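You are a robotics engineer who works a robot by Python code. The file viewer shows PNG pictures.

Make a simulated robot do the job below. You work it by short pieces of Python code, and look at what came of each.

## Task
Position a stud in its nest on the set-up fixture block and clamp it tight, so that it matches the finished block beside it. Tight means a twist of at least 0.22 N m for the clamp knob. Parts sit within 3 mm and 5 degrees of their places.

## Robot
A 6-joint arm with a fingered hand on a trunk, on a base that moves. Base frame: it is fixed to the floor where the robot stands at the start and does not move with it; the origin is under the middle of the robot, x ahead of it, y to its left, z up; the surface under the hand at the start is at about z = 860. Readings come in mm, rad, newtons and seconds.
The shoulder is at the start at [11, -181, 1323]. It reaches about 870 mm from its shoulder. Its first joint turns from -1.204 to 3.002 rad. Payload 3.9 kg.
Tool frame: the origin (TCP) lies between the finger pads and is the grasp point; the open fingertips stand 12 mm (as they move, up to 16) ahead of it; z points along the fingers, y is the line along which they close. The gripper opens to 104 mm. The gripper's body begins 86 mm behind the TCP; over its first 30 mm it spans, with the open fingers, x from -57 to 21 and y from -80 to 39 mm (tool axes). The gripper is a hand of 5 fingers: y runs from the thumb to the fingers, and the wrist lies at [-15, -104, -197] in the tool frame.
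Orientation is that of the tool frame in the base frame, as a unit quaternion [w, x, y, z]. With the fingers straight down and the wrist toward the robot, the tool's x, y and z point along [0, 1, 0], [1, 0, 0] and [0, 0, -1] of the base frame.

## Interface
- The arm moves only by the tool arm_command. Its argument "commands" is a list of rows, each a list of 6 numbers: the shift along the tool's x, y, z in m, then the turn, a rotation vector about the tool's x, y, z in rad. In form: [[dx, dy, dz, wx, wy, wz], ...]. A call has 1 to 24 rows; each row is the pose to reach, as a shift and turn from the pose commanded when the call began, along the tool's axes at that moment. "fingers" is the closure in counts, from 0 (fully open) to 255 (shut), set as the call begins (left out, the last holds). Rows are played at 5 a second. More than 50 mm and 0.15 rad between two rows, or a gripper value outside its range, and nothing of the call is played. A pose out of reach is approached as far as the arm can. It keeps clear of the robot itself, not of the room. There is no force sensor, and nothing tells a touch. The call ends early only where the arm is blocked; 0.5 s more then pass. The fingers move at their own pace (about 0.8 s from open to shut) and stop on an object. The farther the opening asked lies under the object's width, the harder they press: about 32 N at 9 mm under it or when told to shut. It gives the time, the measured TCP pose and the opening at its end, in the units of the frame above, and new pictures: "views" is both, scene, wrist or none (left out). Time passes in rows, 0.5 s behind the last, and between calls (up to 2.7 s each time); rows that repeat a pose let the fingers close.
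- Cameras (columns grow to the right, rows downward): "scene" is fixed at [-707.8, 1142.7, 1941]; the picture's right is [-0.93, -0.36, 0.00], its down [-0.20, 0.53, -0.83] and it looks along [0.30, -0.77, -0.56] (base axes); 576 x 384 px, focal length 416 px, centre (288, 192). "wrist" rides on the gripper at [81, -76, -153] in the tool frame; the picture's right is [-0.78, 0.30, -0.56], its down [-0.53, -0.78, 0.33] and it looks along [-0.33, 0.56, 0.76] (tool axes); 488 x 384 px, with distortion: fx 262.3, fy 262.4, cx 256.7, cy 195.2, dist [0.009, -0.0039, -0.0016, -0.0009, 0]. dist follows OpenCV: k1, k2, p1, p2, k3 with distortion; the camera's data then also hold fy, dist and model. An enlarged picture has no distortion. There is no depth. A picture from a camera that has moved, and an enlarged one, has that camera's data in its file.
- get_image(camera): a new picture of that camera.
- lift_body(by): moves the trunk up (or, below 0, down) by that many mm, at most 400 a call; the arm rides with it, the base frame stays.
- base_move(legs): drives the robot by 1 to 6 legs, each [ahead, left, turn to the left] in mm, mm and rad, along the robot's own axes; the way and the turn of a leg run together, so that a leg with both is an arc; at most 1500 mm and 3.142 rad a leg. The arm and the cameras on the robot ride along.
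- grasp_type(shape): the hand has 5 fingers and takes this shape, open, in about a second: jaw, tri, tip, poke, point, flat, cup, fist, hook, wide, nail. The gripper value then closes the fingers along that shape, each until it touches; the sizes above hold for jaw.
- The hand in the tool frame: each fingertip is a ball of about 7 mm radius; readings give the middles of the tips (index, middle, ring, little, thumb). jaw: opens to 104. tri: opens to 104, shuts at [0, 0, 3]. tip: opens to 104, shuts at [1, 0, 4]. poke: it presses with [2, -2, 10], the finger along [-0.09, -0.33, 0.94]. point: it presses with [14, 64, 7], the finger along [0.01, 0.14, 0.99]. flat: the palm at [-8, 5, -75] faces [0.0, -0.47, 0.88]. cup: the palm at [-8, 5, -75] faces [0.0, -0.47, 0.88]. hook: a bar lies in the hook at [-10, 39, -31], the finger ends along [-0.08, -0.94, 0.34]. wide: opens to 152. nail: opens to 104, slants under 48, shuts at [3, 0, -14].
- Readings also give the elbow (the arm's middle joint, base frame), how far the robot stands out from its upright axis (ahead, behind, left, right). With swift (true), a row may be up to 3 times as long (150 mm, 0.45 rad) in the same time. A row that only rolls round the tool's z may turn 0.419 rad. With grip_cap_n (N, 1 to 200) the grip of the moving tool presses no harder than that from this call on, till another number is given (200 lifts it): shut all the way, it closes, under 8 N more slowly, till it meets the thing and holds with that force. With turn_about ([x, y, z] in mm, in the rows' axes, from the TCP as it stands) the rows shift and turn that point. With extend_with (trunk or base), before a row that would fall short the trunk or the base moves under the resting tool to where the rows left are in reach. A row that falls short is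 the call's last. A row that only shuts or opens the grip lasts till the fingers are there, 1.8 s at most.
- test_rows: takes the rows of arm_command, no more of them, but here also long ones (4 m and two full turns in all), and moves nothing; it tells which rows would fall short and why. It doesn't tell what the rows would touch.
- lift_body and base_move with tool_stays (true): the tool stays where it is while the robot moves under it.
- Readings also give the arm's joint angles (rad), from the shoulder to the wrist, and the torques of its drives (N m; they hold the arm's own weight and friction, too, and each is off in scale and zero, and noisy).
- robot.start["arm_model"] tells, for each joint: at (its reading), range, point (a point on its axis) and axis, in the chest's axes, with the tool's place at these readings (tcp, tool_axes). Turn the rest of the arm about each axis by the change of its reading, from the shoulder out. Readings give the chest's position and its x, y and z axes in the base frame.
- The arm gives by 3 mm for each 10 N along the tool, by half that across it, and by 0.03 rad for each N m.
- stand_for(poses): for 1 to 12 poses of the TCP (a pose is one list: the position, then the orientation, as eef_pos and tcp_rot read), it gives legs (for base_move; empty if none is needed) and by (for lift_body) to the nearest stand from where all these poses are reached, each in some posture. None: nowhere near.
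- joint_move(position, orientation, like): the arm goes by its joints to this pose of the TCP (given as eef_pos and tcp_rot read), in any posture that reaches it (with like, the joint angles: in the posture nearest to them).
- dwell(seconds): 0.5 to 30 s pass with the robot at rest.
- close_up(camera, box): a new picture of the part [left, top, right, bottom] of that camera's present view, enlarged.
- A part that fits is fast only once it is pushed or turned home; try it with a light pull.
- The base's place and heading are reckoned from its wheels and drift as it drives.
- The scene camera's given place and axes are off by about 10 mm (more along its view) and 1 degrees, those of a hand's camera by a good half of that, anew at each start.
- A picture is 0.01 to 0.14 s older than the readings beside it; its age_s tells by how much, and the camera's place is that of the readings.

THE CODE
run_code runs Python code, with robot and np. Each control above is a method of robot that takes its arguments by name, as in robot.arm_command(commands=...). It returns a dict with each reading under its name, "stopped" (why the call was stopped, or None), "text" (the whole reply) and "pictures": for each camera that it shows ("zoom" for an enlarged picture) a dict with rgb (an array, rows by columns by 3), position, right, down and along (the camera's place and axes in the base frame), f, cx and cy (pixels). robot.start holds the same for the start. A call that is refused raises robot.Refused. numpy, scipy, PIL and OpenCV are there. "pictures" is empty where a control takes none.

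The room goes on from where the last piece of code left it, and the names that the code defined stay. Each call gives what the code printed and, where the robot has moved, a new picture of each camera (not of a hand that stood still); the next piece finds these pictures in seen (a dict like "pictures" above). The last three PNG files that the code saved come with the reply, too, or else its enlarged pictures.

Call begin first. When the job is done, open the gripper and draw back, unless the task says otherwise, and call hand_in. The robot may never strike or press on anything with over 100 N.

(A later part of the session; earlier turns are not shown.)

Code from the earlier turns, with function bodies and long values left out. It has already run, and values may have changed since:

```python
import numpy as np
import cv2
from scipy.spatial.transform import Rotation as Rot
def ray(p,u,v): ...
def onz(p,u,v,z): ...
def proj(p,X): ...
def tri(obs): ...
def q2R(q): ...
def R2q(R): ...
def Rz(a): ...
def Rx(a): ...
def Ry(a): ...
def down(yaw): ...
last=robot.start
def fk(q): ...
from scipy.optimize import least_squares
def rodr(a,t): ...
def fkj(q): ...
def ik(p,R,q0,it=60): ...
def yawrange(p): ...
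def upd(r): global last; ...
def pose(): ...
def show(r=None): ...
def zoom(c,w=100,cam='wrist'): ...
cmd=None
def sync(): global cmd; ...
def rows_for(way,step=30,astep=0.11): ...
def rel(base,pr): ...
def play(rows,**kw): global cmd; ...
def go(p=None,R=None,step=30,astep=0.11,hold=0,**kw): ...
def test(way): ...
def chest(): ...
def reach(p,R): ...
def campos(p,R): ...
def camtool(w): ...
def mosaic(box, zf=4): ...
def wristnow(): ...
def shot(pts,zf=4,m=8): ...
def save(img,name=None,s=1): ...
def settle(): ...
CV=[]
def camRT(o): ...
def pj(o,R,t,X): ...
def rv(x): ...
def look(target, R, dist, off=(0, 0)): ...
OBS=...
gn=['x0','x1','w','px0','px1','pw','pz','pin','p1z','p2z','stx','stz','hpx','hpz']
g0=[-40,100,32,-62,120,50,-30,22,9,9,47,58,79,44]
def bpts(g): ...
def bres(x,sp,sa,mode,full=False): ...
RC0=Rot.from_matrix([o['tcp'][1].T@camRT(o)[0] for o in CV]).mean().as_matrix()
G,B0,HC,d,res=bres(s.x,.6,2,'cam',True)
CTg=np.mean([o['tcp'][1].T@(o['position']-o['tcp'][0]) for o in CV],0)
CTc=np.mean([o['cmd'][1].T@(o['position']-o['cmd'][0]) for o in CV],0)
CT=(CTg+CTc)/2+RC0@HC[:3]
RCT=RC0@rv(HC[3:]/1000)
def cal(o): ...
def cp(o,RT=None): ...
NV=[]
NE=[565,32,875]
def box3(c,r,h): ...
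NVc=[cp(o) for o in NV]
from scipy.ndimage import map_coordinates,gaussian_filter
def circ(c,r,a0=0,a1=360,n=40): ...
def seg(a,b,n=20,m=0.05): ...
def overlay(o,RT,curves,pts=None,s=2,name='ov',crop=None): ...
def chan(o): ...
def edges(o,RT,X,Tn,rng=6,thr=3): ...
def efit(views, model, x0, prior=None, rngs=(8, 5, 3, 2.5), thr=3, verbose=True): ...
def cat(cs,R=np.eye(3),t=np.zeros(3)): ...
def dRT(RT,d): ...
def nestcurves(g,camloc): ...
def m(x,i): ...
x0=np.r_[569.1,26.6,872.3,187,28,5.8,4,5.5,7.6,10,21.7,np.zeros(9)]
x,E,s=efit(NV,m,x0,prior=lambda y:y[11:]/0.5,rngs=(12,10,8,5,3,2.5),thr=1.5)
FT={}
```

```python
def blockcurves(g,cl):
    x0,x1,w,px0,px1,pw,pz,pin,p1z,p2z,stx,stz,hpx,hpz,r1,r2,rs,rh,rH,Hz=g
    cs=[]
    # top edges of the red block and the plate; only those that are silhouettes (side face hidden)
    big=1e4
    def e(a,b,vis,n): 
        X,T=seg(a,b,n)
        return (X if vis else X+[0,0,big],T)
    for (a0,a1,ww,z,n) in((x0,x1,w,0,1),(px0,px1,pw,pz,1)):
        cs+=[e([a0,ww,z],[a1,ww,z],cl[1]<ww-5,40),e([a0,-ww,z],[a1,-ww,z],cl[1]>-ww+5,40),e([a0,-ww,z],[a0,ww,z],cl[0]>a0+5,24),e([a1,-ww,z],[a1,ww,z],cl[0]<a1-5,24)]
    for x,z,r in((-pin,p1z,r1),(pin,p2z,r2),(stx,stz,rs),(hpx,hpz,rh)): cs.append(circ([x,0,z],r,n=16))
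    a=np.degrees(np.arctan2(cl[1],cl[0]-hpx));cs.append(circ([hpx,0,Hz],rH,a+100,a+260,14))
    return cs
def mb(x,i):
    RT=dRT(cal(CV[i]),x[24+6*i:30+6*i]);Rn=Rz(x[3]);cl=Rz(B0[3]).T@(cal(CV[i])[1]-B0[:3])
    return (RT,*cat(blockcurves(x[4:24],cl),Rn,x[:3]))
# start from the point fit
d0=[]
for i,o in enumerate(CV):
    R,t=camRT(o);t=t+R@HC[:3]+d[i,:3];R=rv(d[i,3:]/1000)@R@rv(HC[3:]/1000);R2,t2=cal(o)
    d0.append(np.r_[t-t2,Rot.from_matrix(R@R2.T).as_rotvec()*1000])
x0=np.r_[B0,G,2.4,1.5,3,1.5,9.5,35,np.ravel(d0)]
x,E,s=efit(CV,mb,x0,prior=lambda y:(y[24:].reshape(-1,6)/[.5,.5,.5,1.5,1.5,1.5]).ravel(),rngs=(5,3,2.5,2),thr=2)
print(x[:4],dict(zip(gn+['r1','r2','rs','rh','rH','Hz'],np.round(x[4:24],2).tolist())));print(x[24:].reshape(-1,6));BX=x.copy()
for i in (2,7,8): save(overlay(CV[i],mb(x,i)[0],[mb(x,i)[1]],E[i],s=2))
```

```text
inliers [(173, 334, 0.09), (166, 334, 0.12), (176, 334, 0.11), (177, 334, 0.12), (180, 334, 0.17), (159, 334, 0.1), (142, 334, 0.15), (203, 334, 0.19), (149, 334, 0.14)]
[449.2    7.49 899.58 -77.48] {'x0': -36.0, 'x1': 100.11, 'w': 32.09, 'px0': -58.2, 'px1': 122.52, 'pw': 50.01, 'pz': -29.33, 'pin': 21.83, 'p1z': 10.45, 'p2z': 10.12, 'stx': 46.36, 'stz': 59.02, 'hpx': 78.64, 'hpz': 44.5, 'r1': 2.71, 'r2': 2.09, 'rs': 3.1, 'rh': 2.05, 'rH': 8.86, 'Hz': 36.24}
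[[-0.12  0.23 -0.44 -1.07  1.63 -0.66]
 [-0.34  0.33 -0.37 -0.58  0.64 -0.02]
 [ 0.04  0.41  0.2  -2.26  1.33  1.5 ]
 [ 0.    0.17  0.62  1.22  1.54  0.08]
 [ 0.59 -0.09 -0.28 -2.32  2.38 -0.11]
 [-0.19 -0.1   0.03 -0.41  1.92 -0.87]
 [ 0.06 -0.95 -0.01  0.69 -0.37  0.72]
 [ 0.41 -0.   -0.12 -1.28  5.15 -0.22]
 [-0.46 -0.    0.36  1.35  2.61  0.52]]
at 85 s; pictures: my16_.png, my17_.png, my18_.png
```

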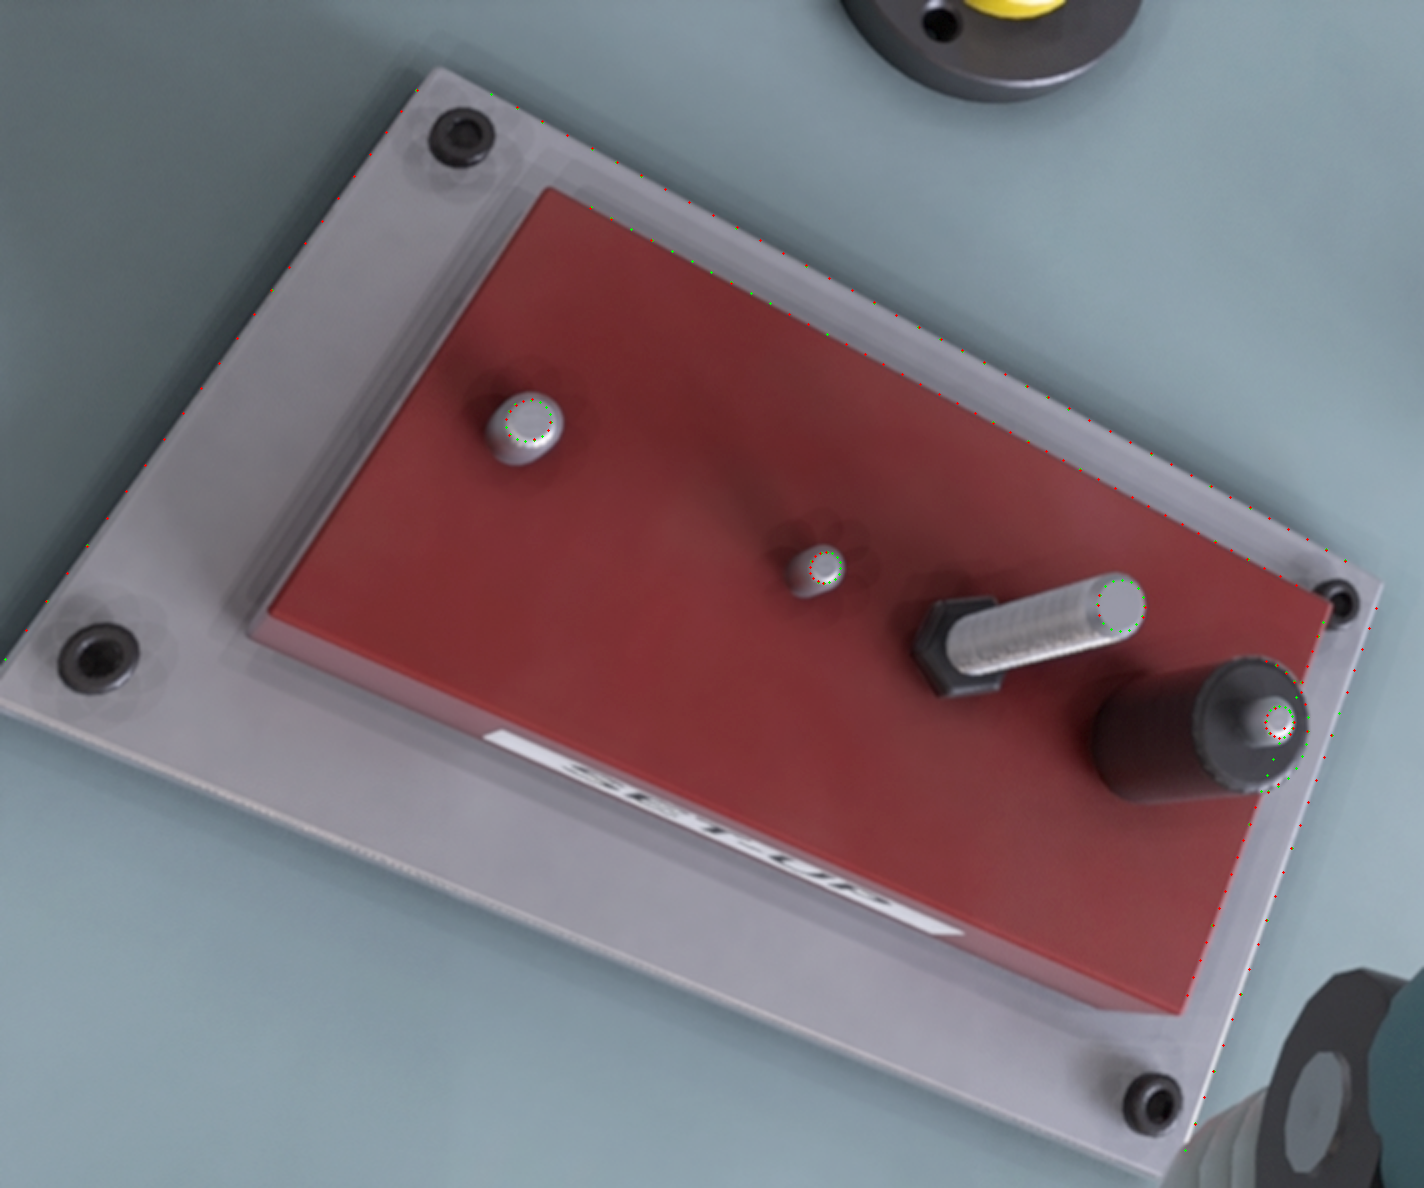

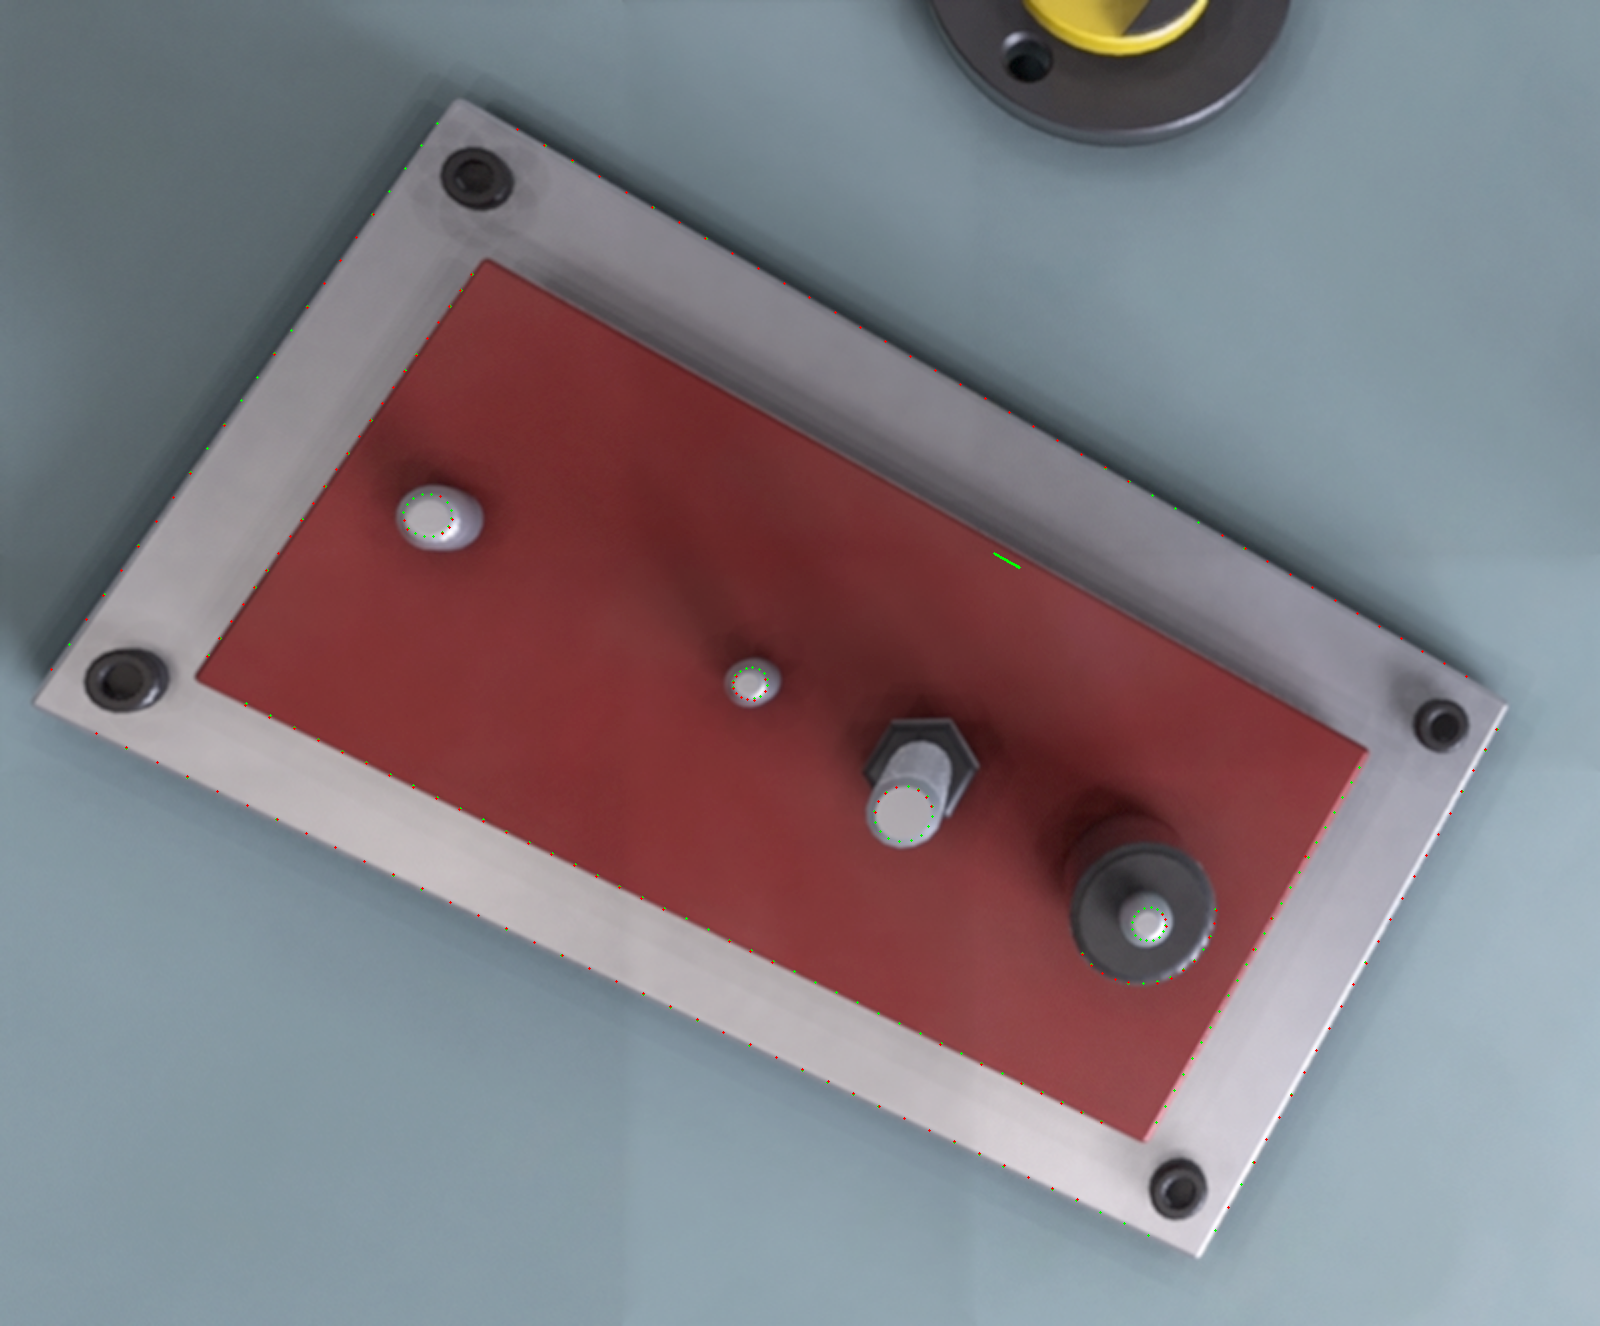

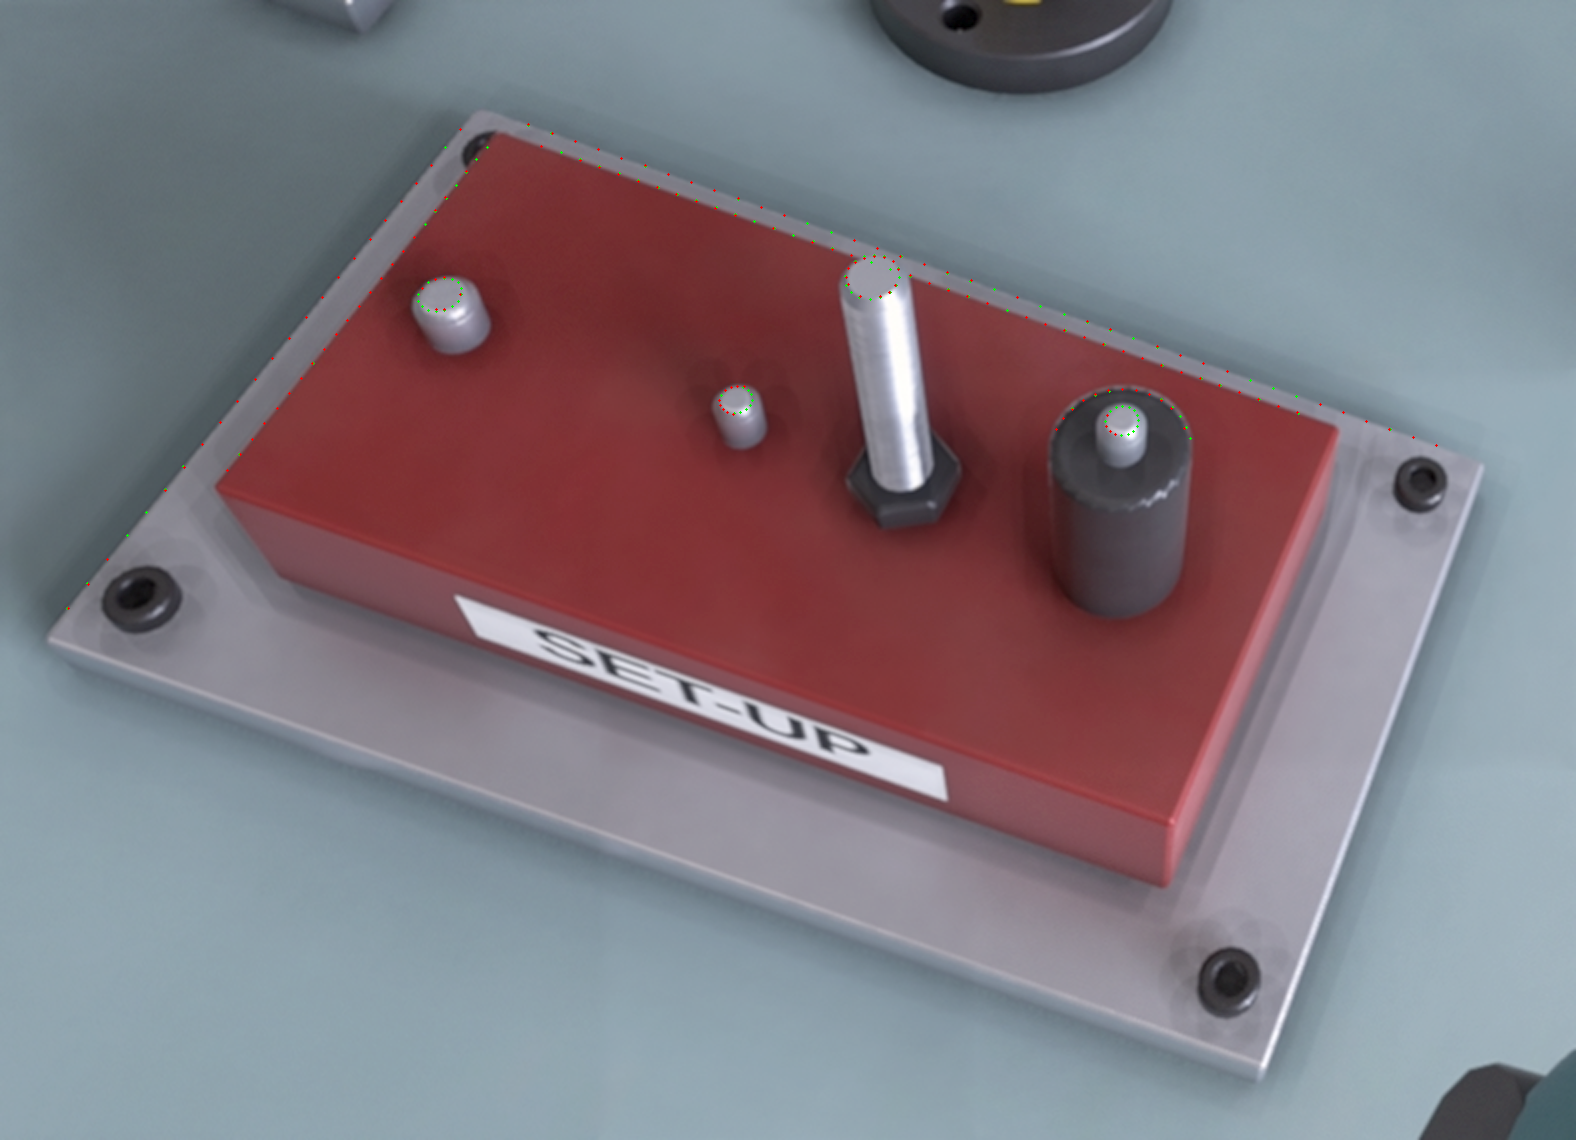

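```python
BG=BX[4:24].copy();BP=BX[:4].copy()
def blockcurves(g,cl):
    x0,x1,w,px0,px1,pw,pz,pin,p1z,p2z,stx,stz,hpx,hpz,r1,r2,rs,rh,rH,Hz=g
    cs={}
    for nm,(a0,a1,ww,z) in dict(r=(x0,x1,w,0),p=(px0,px1,pw,pz)).items():
        if cl[1]<ww-5: cs[nm+'back']=seg([a0,ww,z],[a1,ww,z],40)
        if cl[1]>-ww+5: cs[nm+'front']=seg([a0,-ww,z],[a1,-ww,z],40)
        if cl[0]>a0+5: cs[nm+'left']=seg([a0,-ww,z],[a0,ww,z],24)
        if cl[0]<a1-5: cs[nm+'right']=seg([a1,-ww,z],[a1,ww,z],24)
    for nm,x,z,r in(('p1',-pin,p1z,r1),('p2',pin,p2z,r2),('st',stx,stz,rs),('hp',hpx,hpz,rh)): cs[nm]=circ([x,0,z],r,n=16)
    a=np.degrees(np.arctan2(cl[1],cl[0]-hpx));cs['H']=circ([hpx,0,Hz],rH,a+100,a+260,14)
    return cs
def nestcurves(g,cl):
    R,rb,rbi,rs,rbore,zb,pin,Ry_,zy=g
    a=np.degrees(np.arctan2(cl[1],cl[0]))
    return dict(rim=circ([0,0,0],R,a+95,a+265,50),bo=circ([-pin,0,0],rb,n=36),bi=circ([-pin,0,0],rbi,n=30),sm=circ([pin,0,0],rs,n=24),bore=circ([0,0,zb],rbore,n=24),yb=circ([0,0,0],Ry_,a-70,a+70,30))
NP=[dict(bush=(251,90),small=(269,346),bore=(272,205)),dict(bush=(352,180),small=(183,338),bore=(290,246)),dict(bush=(364,262),small=(142,253),bore=(274,251))]
def f(x):
    out=[]
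    for i,o in enumerate(NV):
        RT=dRT(cal(o),np.r_[x[4+3*i:7+3*i],0,0,0]);X=np.array([[-21.9,0,0],[21.9,0,0],[0,0,7.7]])@Rz(x[3]).T+x[:3]
        out.append((pj(o,*RT,X)-np.array(list(NP[i].values()))).ravel())
    return np.r_[np.concatenate(out),x[4:]/.5]
s=least_squares(f,np.r_[569,26.6,872,187,np.zeros(9)]);print(s.x,s.fun[:18])
def m(x,i):
    RT=dRT(cal(NV[i]),np.r_[x[13+3*i:16+3*i],0,0,0]);Rn=Rz(x[3]);cl=Rz(187).T@(cal(NV[i])[1]-[569,26,872])
    return (RT,*cat(list(nestcurves(x[4:13],cl).values()),Rn,x[:3]))
x0=np.r_[s.x[:4],28.3,6.0,4.9,4.1,5.8,7.7,21.9,16.5,0,s.x[4:]]
x,E,s=efit(NV,m,x0,prior=lambda y:np.r_[y[13:]/0.5,y[12],(y[10]-21.9)/.05],rngs=(3,3,2.5,2),thr=1.5);print(x);NX=x.copy();NG=NX[4:13]
save(np.hstack([cv2.copyMakeBorder(overlay(o,m(x,i)[0],[m(x,i)[1]],E[i],s=1),0,445-o['rgb'].shape[0],0,0,0) for i,o in enumerate(NV)]))
```

```text
[569.65  26.57 870.87 187.01   1.06  -0.3    0.42  -0.59   0.36  -0.31  -0.48  -0.05  -0.11] [-0.92 -1.3  -0.85 -0.45  2.01  0.97  0.11 -0.62 -0.24 -0.66 -0.38  1.28  0.4  -1.15 -0.61 -0.9  -0.09  1.95]
inliers [(126, 194, 0.13), (124, 194, 0.16), (117, 194, 0.15)]
[569.86  26.33 870.06 187.16  28.5    6.26   4.91   4.02   5.85   9.02  21.87  16.1   -0.     1.15  -0.18   0.42  -0.67   0.39   0.04  -0.49  -0.21
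  -0.46]
at 85 s; pictures: my19_.png
```

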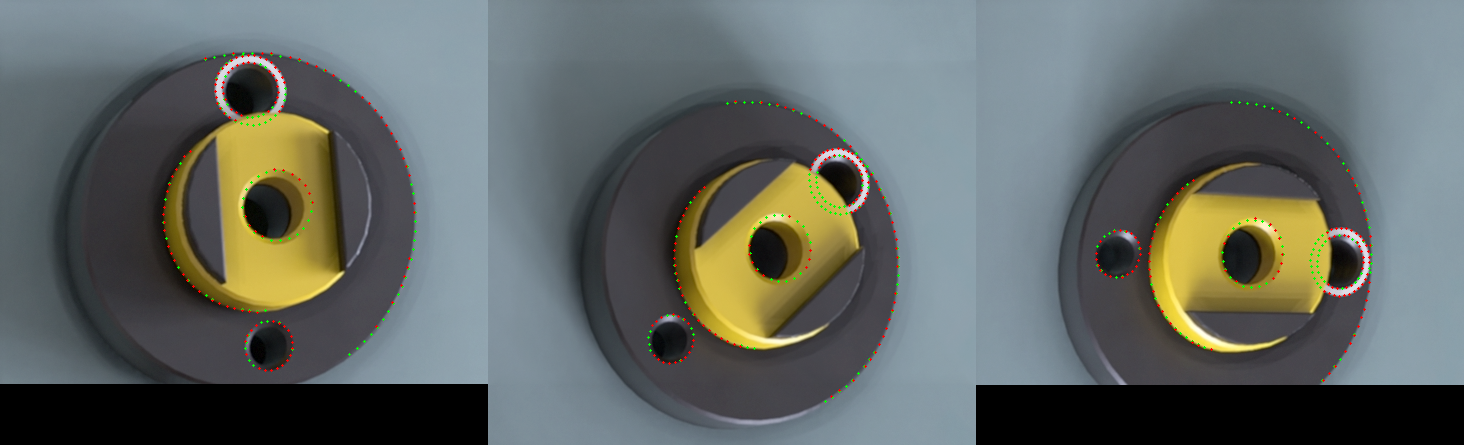

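```python
upd(robot.grasp_type(shape='tri'))
NC=np.array([569.7,26.4]);YG=-58
for z in (1000,930,872): print(reach([*NC,z],down(YG)))
for z in (1000,930,912): print(reach([449,7.5,z],down(YG+95.4)))
go([*NC,1020],down(YG),fingers=70)
go([*NC,925],down(YG),step=20);settle()
o=shot(box3([*NC,870],32,12),zf=6,m=0);save(o);show()
```

```text
(array([ 0.8 , -0.05,  0.  ,  1.04, -0.64, -1.59,  1.16]), np.float64(0.0))
(array([ 0.75, -0.05,  0.  ,  0.89, -0.65, -1.44,  1.27]), np.float64(0.2))
(array([ 0.75, -0.04,  0.  ,  0.69, -0.67, -1.28,  1.39]), np.float64(0.0))
(array([ 0.29,  0.46,  0.  ,  1.95,  0.7 , -1.56, -0.19]), np.float64(0.0))
(array([ 0.22,  0.4 ,  0.  ,  1.83,  0.64, -1.4 , -0.3 ]), np.float64(0.0))
(array([ 0.2 ,  0.38,  0.  ,  1.79,  0.62, -1.36, -0.33]), np.float64(0.0))
{'clock': 91.4, 'eef_pos': [570.5, 27.1, 926.1], 'tcp_rot': [-0.002, 0.961, 0.276, 0.001], 'finger_gap': 77.0, 'joint angles': [0.747, -0.052, 0.0, 0.894, -0.651, -1.435, 1.276], 'robot x, y, heading': [-84.8, 186.3, 0.207], 'chest position': [-114.5, 183.9, 1321.7]}
at 91 s; pictures: scene, wrist, my20_.png
```

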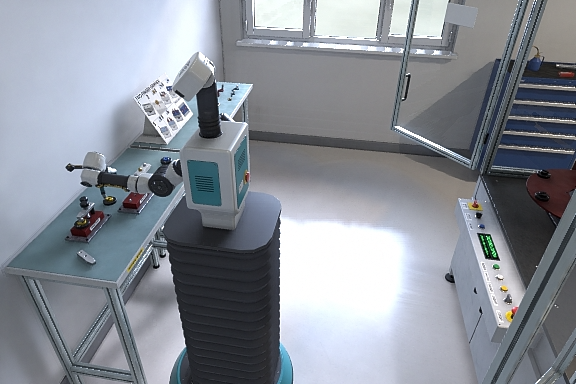

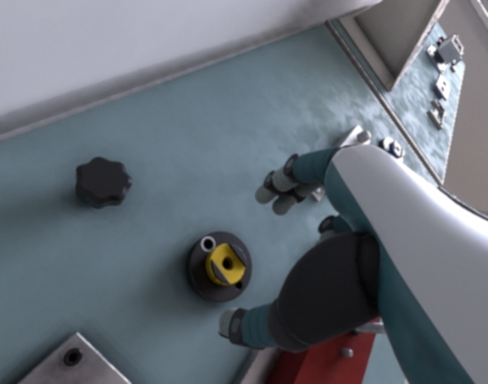

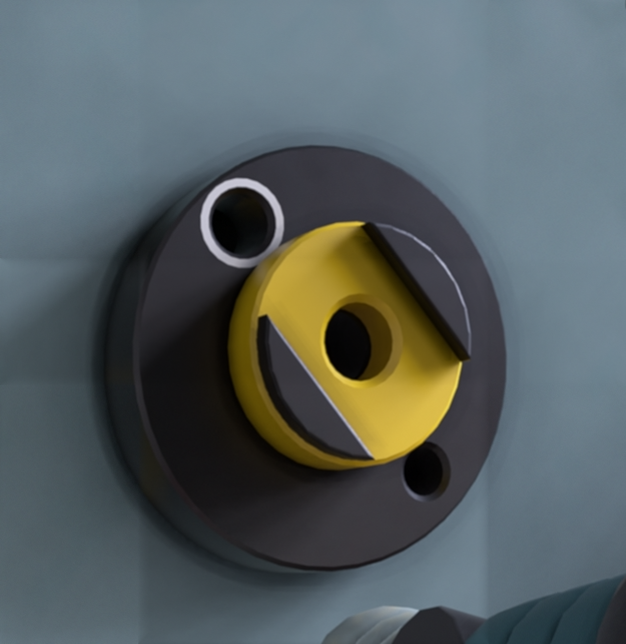

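```python
def armpts(p,R):
    c,C=chest();q,e=ik(C.T@(np.array(p,float)-c),C.T@R,np.array(last['joint angles']),100);return np.array(fkj(q)[3])@C.T+c
print(last['elbow']);print(armpts([*NC,925],down(YG)));print(armpts([*NC,872],down(YG)))
def fitnest(o,x0,RT=None,tilt=False,use=('rim','bo','bi','sm','bore','yb'),rngs=(10,7,4,3,2),zs=3,showit=True):
    RT=RT or cal(o);x0=np.r_[x0,0,0][:6].astype(float);cl=Rz(x0[3]).T@(RT[1]-x0[:3]);C=nestcurves(NG,cl)
    def m(x,i,use=use): return (RT,*cat([C[k] for k in use],Rx(x[4])@Ry(x[5])@Rz(x[3]),x[:3]))
    pr=lambda y:np.r_[(y[2]-x0[2])/zs,y[4:]/(3 if tilt else .01)]
    x,E,s=efit([o],lambda x,i:m(x,i,[k for k in use if k not in('bi','bo')]),x0,prior=pr,rngs=rngs[:2],thr=2,verbose=False)
    x,E,s=efit([o],m,x,prior=pr,rngs=rngs[2:],thr=2)
    if showit: save(overlay(o,RT,[m(x,0)[1]],E[0],s=2 if o['rgb'].shape[1]<700 else 1))
    return x
x=fitnest(o,[*NC,871,187]);print(x)
oc=cp(o)
for uv in [(107,370),(112,420),(135,480),(180,532),(240,563)]:
    print([round(np.linalg.norm(onz(oc,*uv,x[2]-t)[:2]-x[:2]),2) for t in (9,10,11,12,13)])
z=zoom((110,195),100,'scene');save(z)
```

```text
[198.0, 82.8, 1099.7]
[[ -53.58   87.55 1322.78]
 [ -39.1    19.37 1322.85]
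 [ 196.23   84.13 1097.49]
 [ 291.9   108.26 1073.77]
 [ 501.49  106.99 1122.28]
 [ 519.07   78.89 1078.36]]
[[ -53.58   87.55 1322.78]
 [ -39.1    19.37 1322.85]
 [ 196.64   82.72 1097.52]
 [ 286.64  105.61 1056.63]
 [ 501.4   106.94 1069.32]
 [ 518.99   78.86 1025.39]]
inliers [(126, 194, 0.19)]
[567.71  25.28 871.19 187.03   0.     0.  ]
[np.float64(29.43), np.float64(29.07), np.float64(28.71), np.float64(28.35), np.float64(27.99)]
[np.float64(29.68), np.float64(29.32), np.float64(28.95), np.float64(28.59), np.float64(28.22)]
[np.float64(29.8), np.float64(29.47), np.float64(29.13), np.float64(28.79), np.float64(28.46)]
[np.float64(29.54), np.float64(29.27), np.float64(29.01), np.float64(28.75), np.float64(28.5)]
[np.float64(29.03), np.float64(28.89), np.float64(28.75), np.float64(28.61), np.float64(28.49)]
at 91 s; pictures: my21_.png, my22_.png
```

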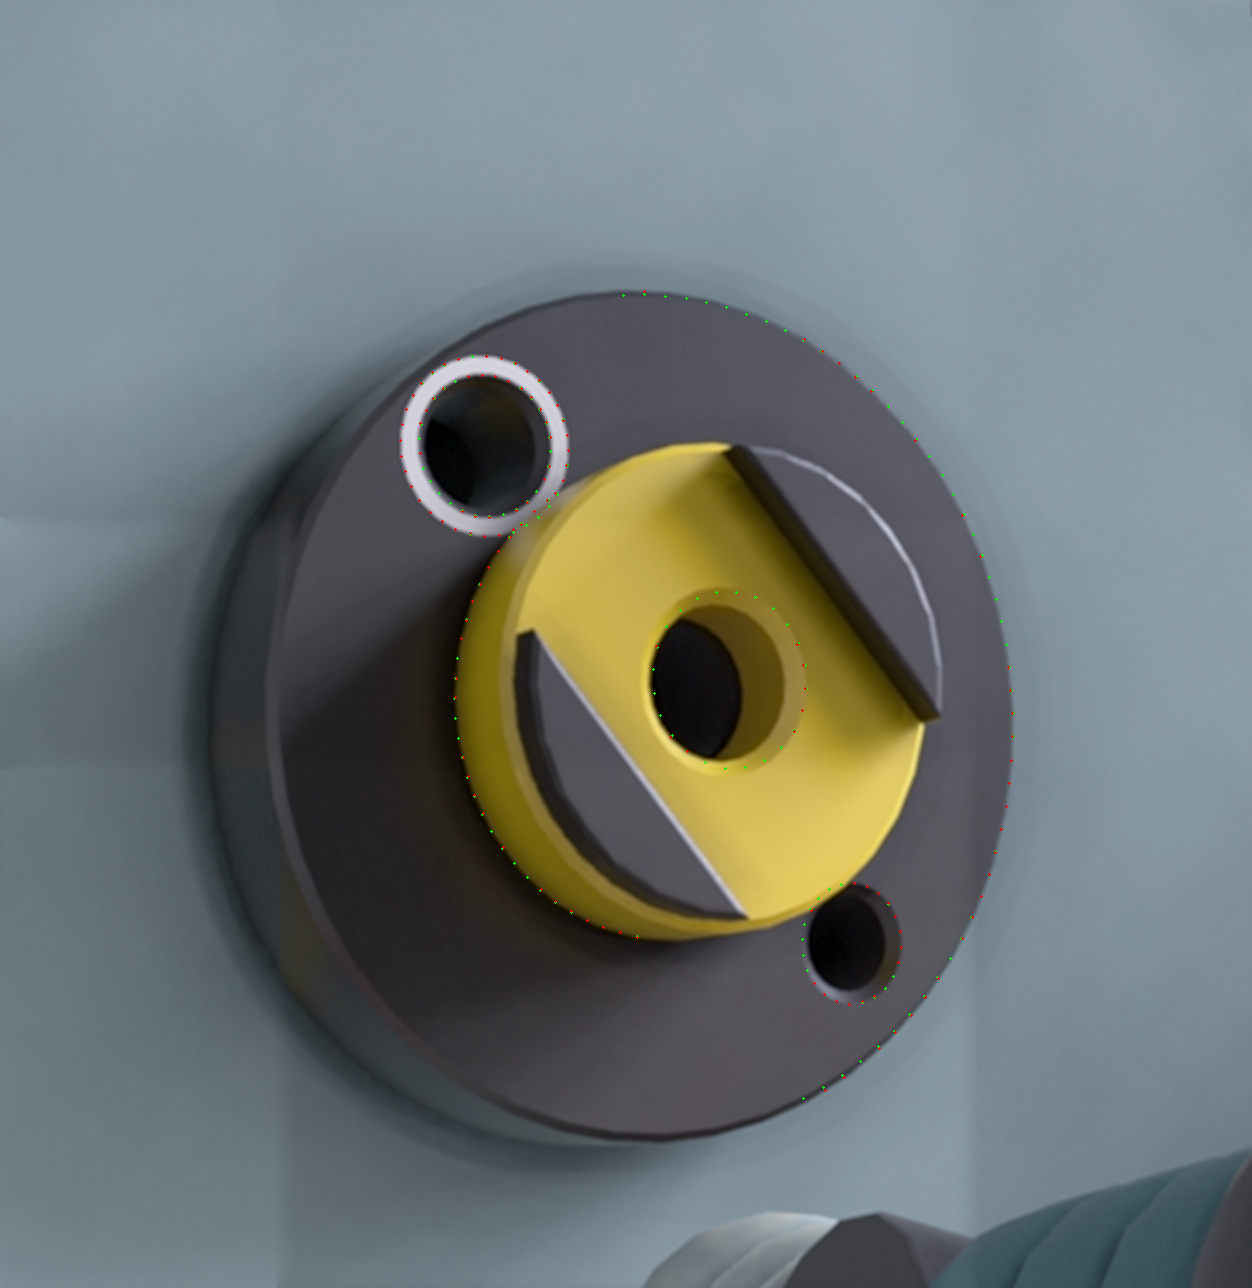

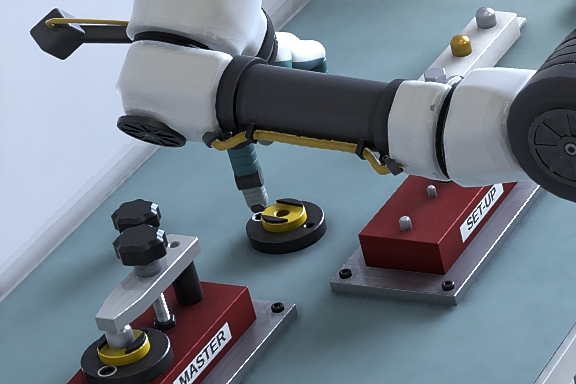

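```python
def intool(o,X,RT=None):
    R,t=RT or cal(o);return CT+RCT@(R.T@(np.array(X)-t))
print('nest in tool',intool(o,x[:3]))
e=intool(o,x[:3]);tgt=cmd[0]+cmd[1]@[e[0],e[1]-0.5,0];print(tgt)
go([tgt[0],tgt[1],882],step=12);settle()
def tipsov(o,r=7.5):
    out=[]
    for t in o['tips']:
        c=RCT.T@(np.array(t)-CT);d=c/np.linalg.norm(c);a=np.cross(d,[0,0,1.]);a/=np.linalg.norm(a);b=np.cross(d,a);an=np.linspace(0,6.28,30)
        out.append(c+r*(np.outer(np.cos(an),a)+np.outer(np.sin(an),b)))
    return out
o=mosaic([195,160,320,345],6)
x=fitnest(o,[*x[:3],187],showit=False);print(x,'nest in tool',intool(o,x[:3]));show();print(last['fingertips'])
save(overlay(o,(np.eye(3),np.zeros(3)),tipsov(o),s=1))
```

```text
nest in tool [-3.17  0.14 54.33]
[566.82  25.02 925.  ]
inliers [(102, 194, 0.35)]
[567.5   24.95 871.4  186.92   0.    -0.  ] nest in tool [ 0.3   0.53 11.86]
{'clock': 93.3, 'eef_pos': [567.0, 24.3, 883.5], 'tcp_rot': [-0.002, 0.961, 0.276, 0.001], 'finger_gap': 77.0, 'joint angles': [0.728, -0.047, 0.0, 0.785, -0.661, -1.332, 1.351], 'robot x, y, heading': [-84.8, 186.3, 0.207], 'chest position': [-114.6, 183.8, 1321.7]}
[[9.3, 44.5, 4.3], [-8.7, 44.4, 3.7], [-24.5, -6.4, -55.0], [-36.8, -8.5, -61.0], [0.7, -44.6, 2.7]]
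at 93 s; pictures: scene, wrist, my23_.png
```

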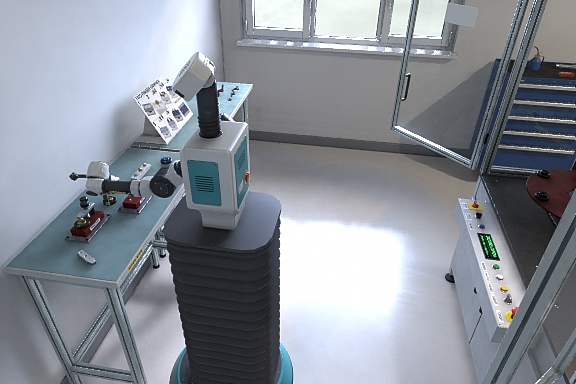

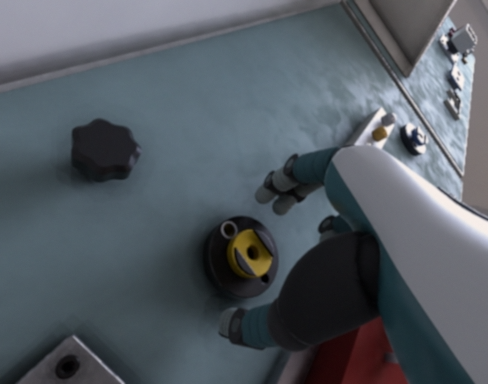

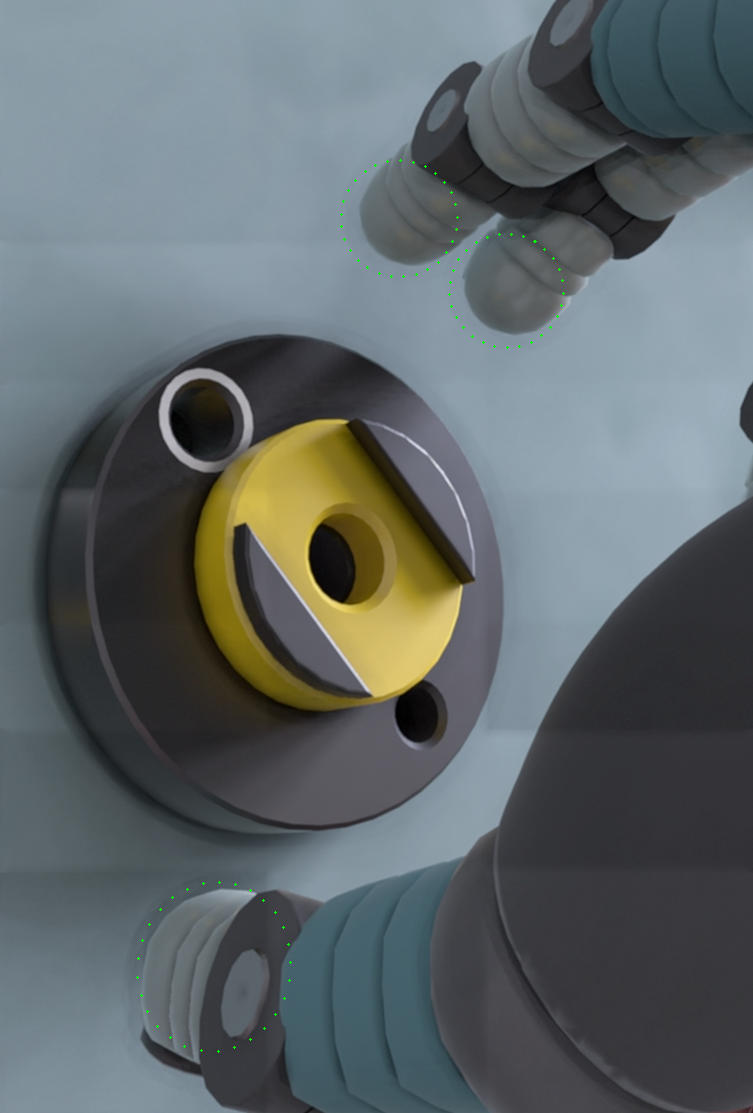

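```python
go(cmd[0]+[0,0,-12],step=4);settle()
o=mosaic([210,195,310,300],6);x=fitnest(o,[*x[:3],187],showit=False);print(x,'nest in tool',intool(o,x[:3]));show()
go(fingers=100,hold=2)
go(fingers=255,grip_cap_n=20,hold=6);settle();show();print(last['fingertips'])
o=mosaic([210,195,310,300],6);x=fitnest(o,[*x[:3],187],tilt=True);print(x,'nest in tool',intool(o,x[:3]))
```

```text
inliers [(97, 194, 0.44)]
[567.52  24.52 871.38 186.96   0.     0.  ] nest in tool [-0.3   0.52  0.63]
{'clock': 95.1, 'eef_pos': [568.0, 23.7, 871.9], 'tcp_rot': [-0.002, 0.961, 0.276, 0.0], 'finger_gap': 77.0, 'joint angles': [0.735, -0.045, 0.0, 0.737, -0.668, -1.297, 1.379], 'robot x, y, heading': [-84.8, 186.3, 0.207], 'chest position': [-115.7, 183.5, 1322.9]}
{'clock': 100.1, 'eef_pos': [568.0, 23.9, 871.6], 'tcp_rot': [-0.002, 0.961, 0.276, 0.001], 'finger_gap': 47.0, 'joint angles': [0.733, -0.045, 0.0, 0.737, -0.668, -1.297, 1.379], 'robot x, y, heading': [-84.8, 186.3, 0.207], 'chest position': [-115.6, 183.5, 1322.9]}
[[8.9, 31.8, 4.6], [-8.8, 32.0, 3.9], [-24.6, -5.2, -64.9], [-36.3, -6.0, -70.9], [-0.2, -33.2, 2.5]]
inliers [(108, 194, 0.26)]
[568.04  24.62 872.49 187.06   0.98  -0.06] nest in tool [ 0.12  0.86 -0.81]
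at 100 s; pictures: scene, wrist, my24_.png
```

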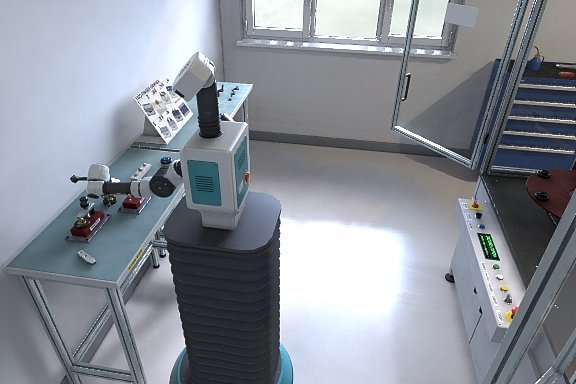

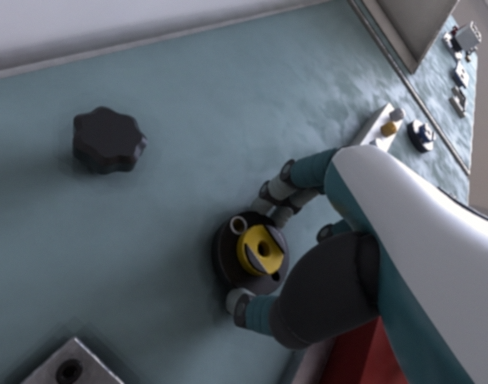

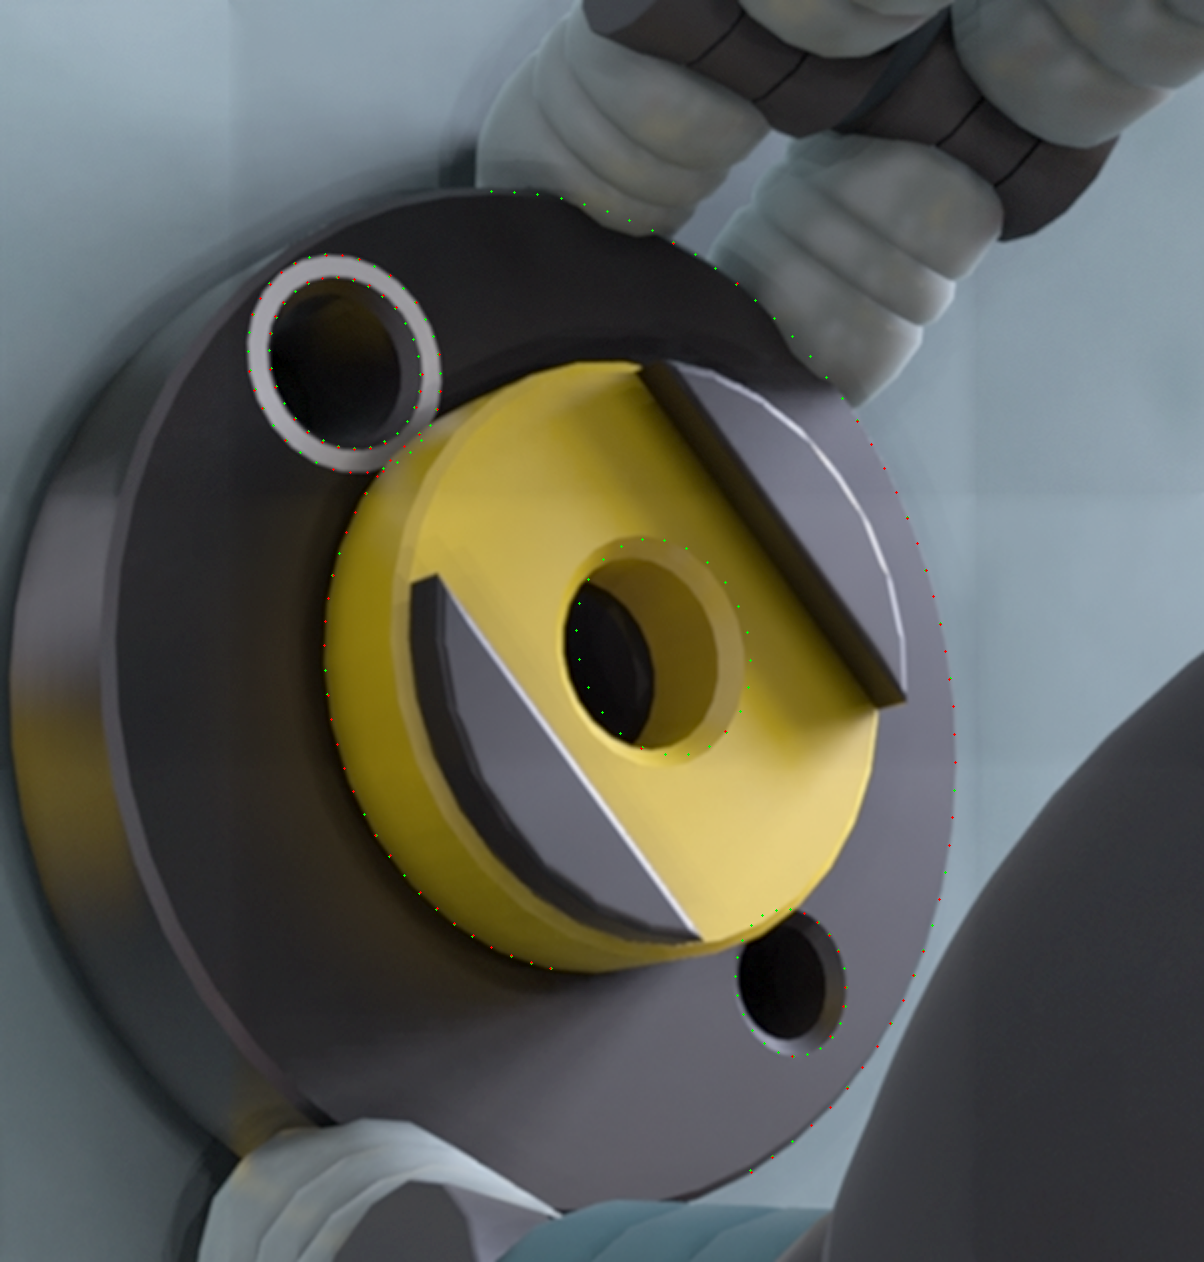

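```python
NV2=[o]
go(cmd[0]+[0,0,24],step=6);go(cmd[0]+[0,0,90],step=18);settle();show()
o=mosaic([207,195,307,305],6);NV2.append(o)
def guess_in_hand(o,pt,yaw_rel):
    R,t=cal(o);Rt=R@RCT.T;p=t-Rt@CT;return np.r_[p+Rt@pt,np.degrees(np.arctan2(Rt[1,1],Rt[0,1]))+yaw_rel]
x=fitnest(o,guess_in_hand(o,[0.1,.8,-.5],245),tilt=True,use=('rim','bo','bi','sm','yb'));print(x,'nest in tool',intool(o,x[:3]))
```

```text
off by [2.18 1.98 2.5 ] [ 0.25 -0.05  0.05]
{'clock': 103.5, 'eef_pos': [569.5, 25.2, 985.2], 'tcp_rot': [-0.002, 0.961, 0.276, 0.001], 'finger_gap': 46.7, 'joint angles': [0.773, -0.054, 0.0, 1.047, -0.646, -1.58, 1.169], 'robot x, y, heading': [-84.8, 186.3, 0.207], 'chest position': [-115.3, 182.9, 1321.8]}
inliers [(105, 170, 0.21)]
[568.55  25.81 985.35 187.95   0.84  -0.06] nest in tool [ 0.17  0.49 -0.76]
at 104 s; pictures: scene, wrist, my25_.png
```

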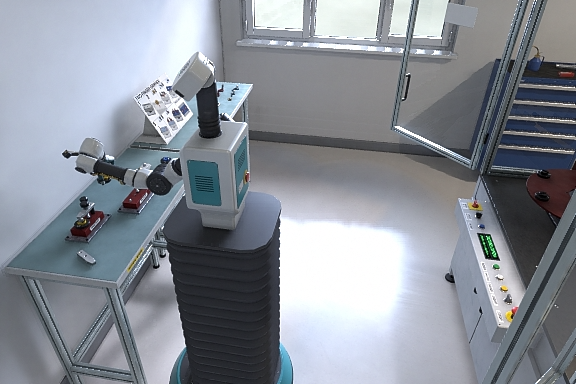

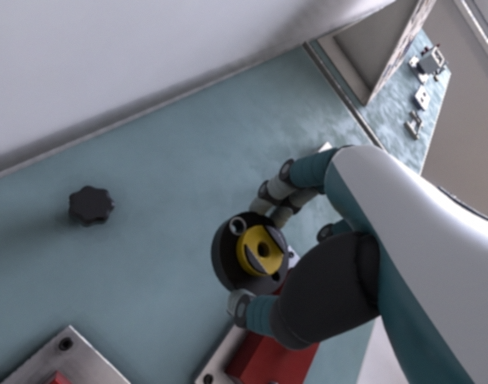

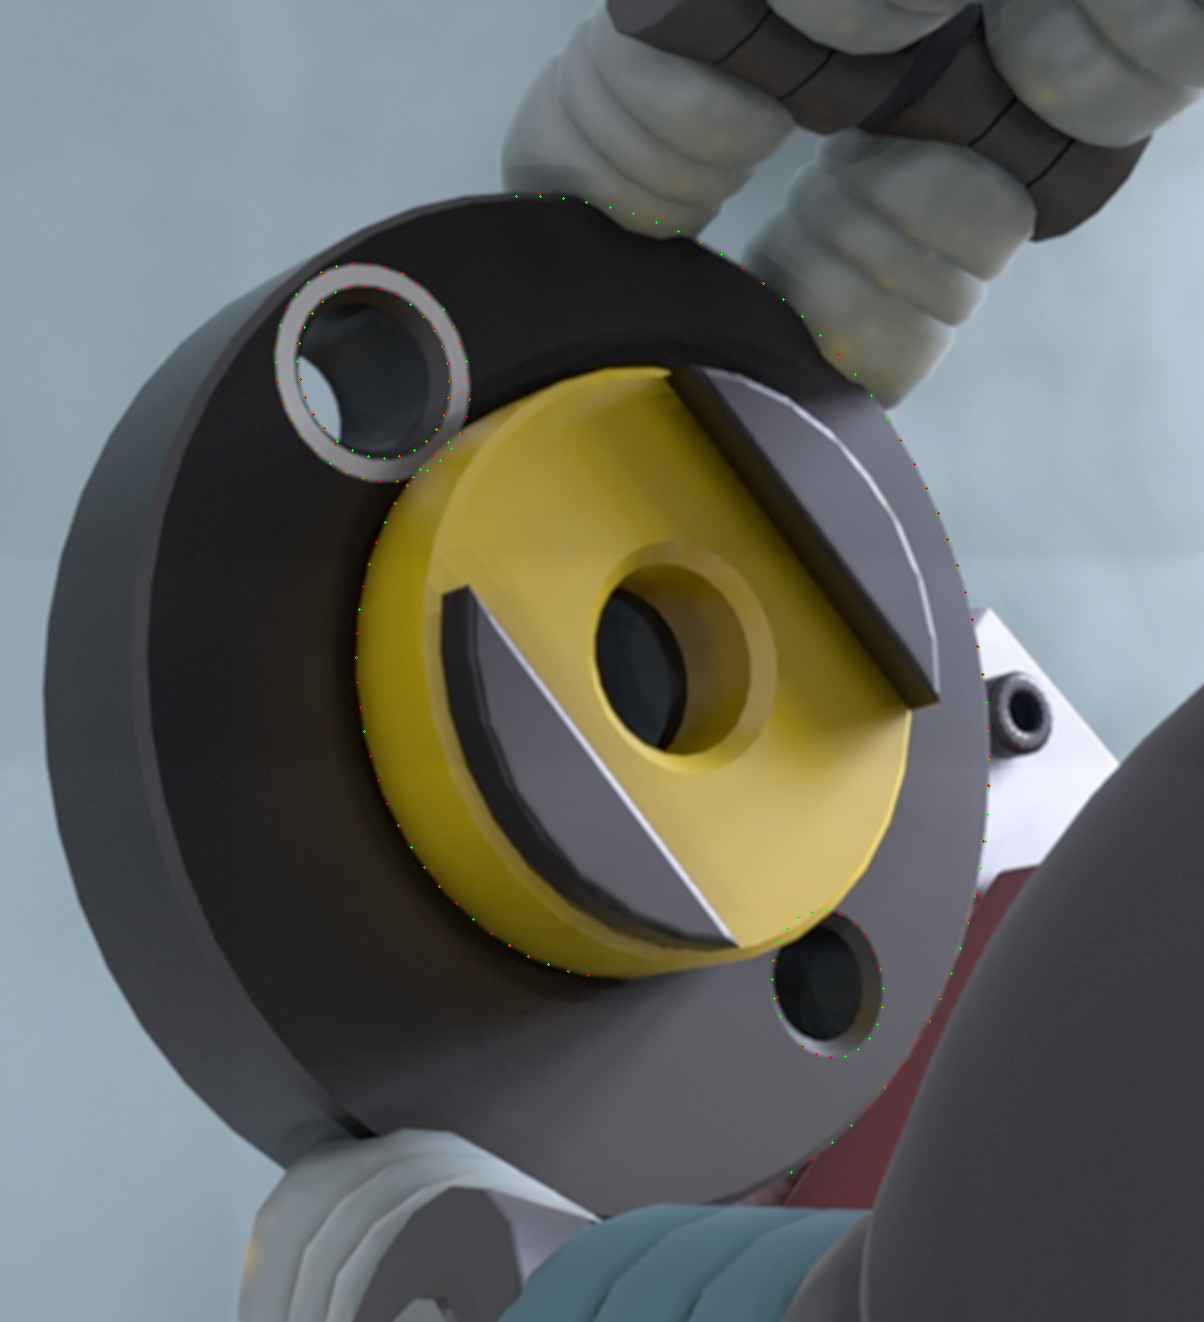

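```python
YP=YG+(360+BP[3]-x[3]);print(YP)
go(cmd[0]+[0,0,15]);go([BP[0],BP[1],1000],down(YP),step=20,astep=0.08)
go([BP[0],BP[1],945],step=12);settle();show()
def fitblock(o,skip=(),rngs=(12,8,5,3,2),showit=False,sp=1.5,mask=None):
    RT0=cal(o);cl=Rz(BP[3]).T@(RT0[1]-BP[:3]);C=blockcurves(BG,cl);X,T=cat([C[k] for k in C if k not in skip],Rz(BP[3]),BP[:3])
    if mask is not None:
        k=mask(pj(o,*RT0,X));X,T=X[k],T[k]
    m=lambda x,i:(dRT(RT0,x),X,T)
    x,E,s=efit([o],m,np.zeros(6),prior=lambda y:y/[sp,sp,sp,3,3,3],rngs=rngs,thr=2)
    cov=np.linalg.inv(s.jac.T@s.jac)
    print('cam corr',x,'sd',np.sqrt(np.diag(cov)))
    return dRT(RT0,x),X,E[0]
def toblk(X): return Rz(BP[3]).T@(np.array(X)-BP[:3])
def fromblk(X): return Rz(BP[3])@np.array(X,float)+BP[:3]
o=mosaic([90,150,310,370],4);save(o)
```

```text
36.57594548505028
{'clock': 111.1, 'eef_pos': [451.0, 7.9, 947.0], 'tcp_rot': [0.0, 0.448, 0.894, 0.002], 'finger_gap': 0.0, 'joint angles': [0.234, 0.405, 0.0, 1.871, 0.632, -1.449, -0.262], 'robot x, y, heading': [-84.8, 186.3, 0.207], 'chest position': [-116.1, 181.9, 1322.1]}
at 111 s; pictures: scene, wrist, my26_.png
```

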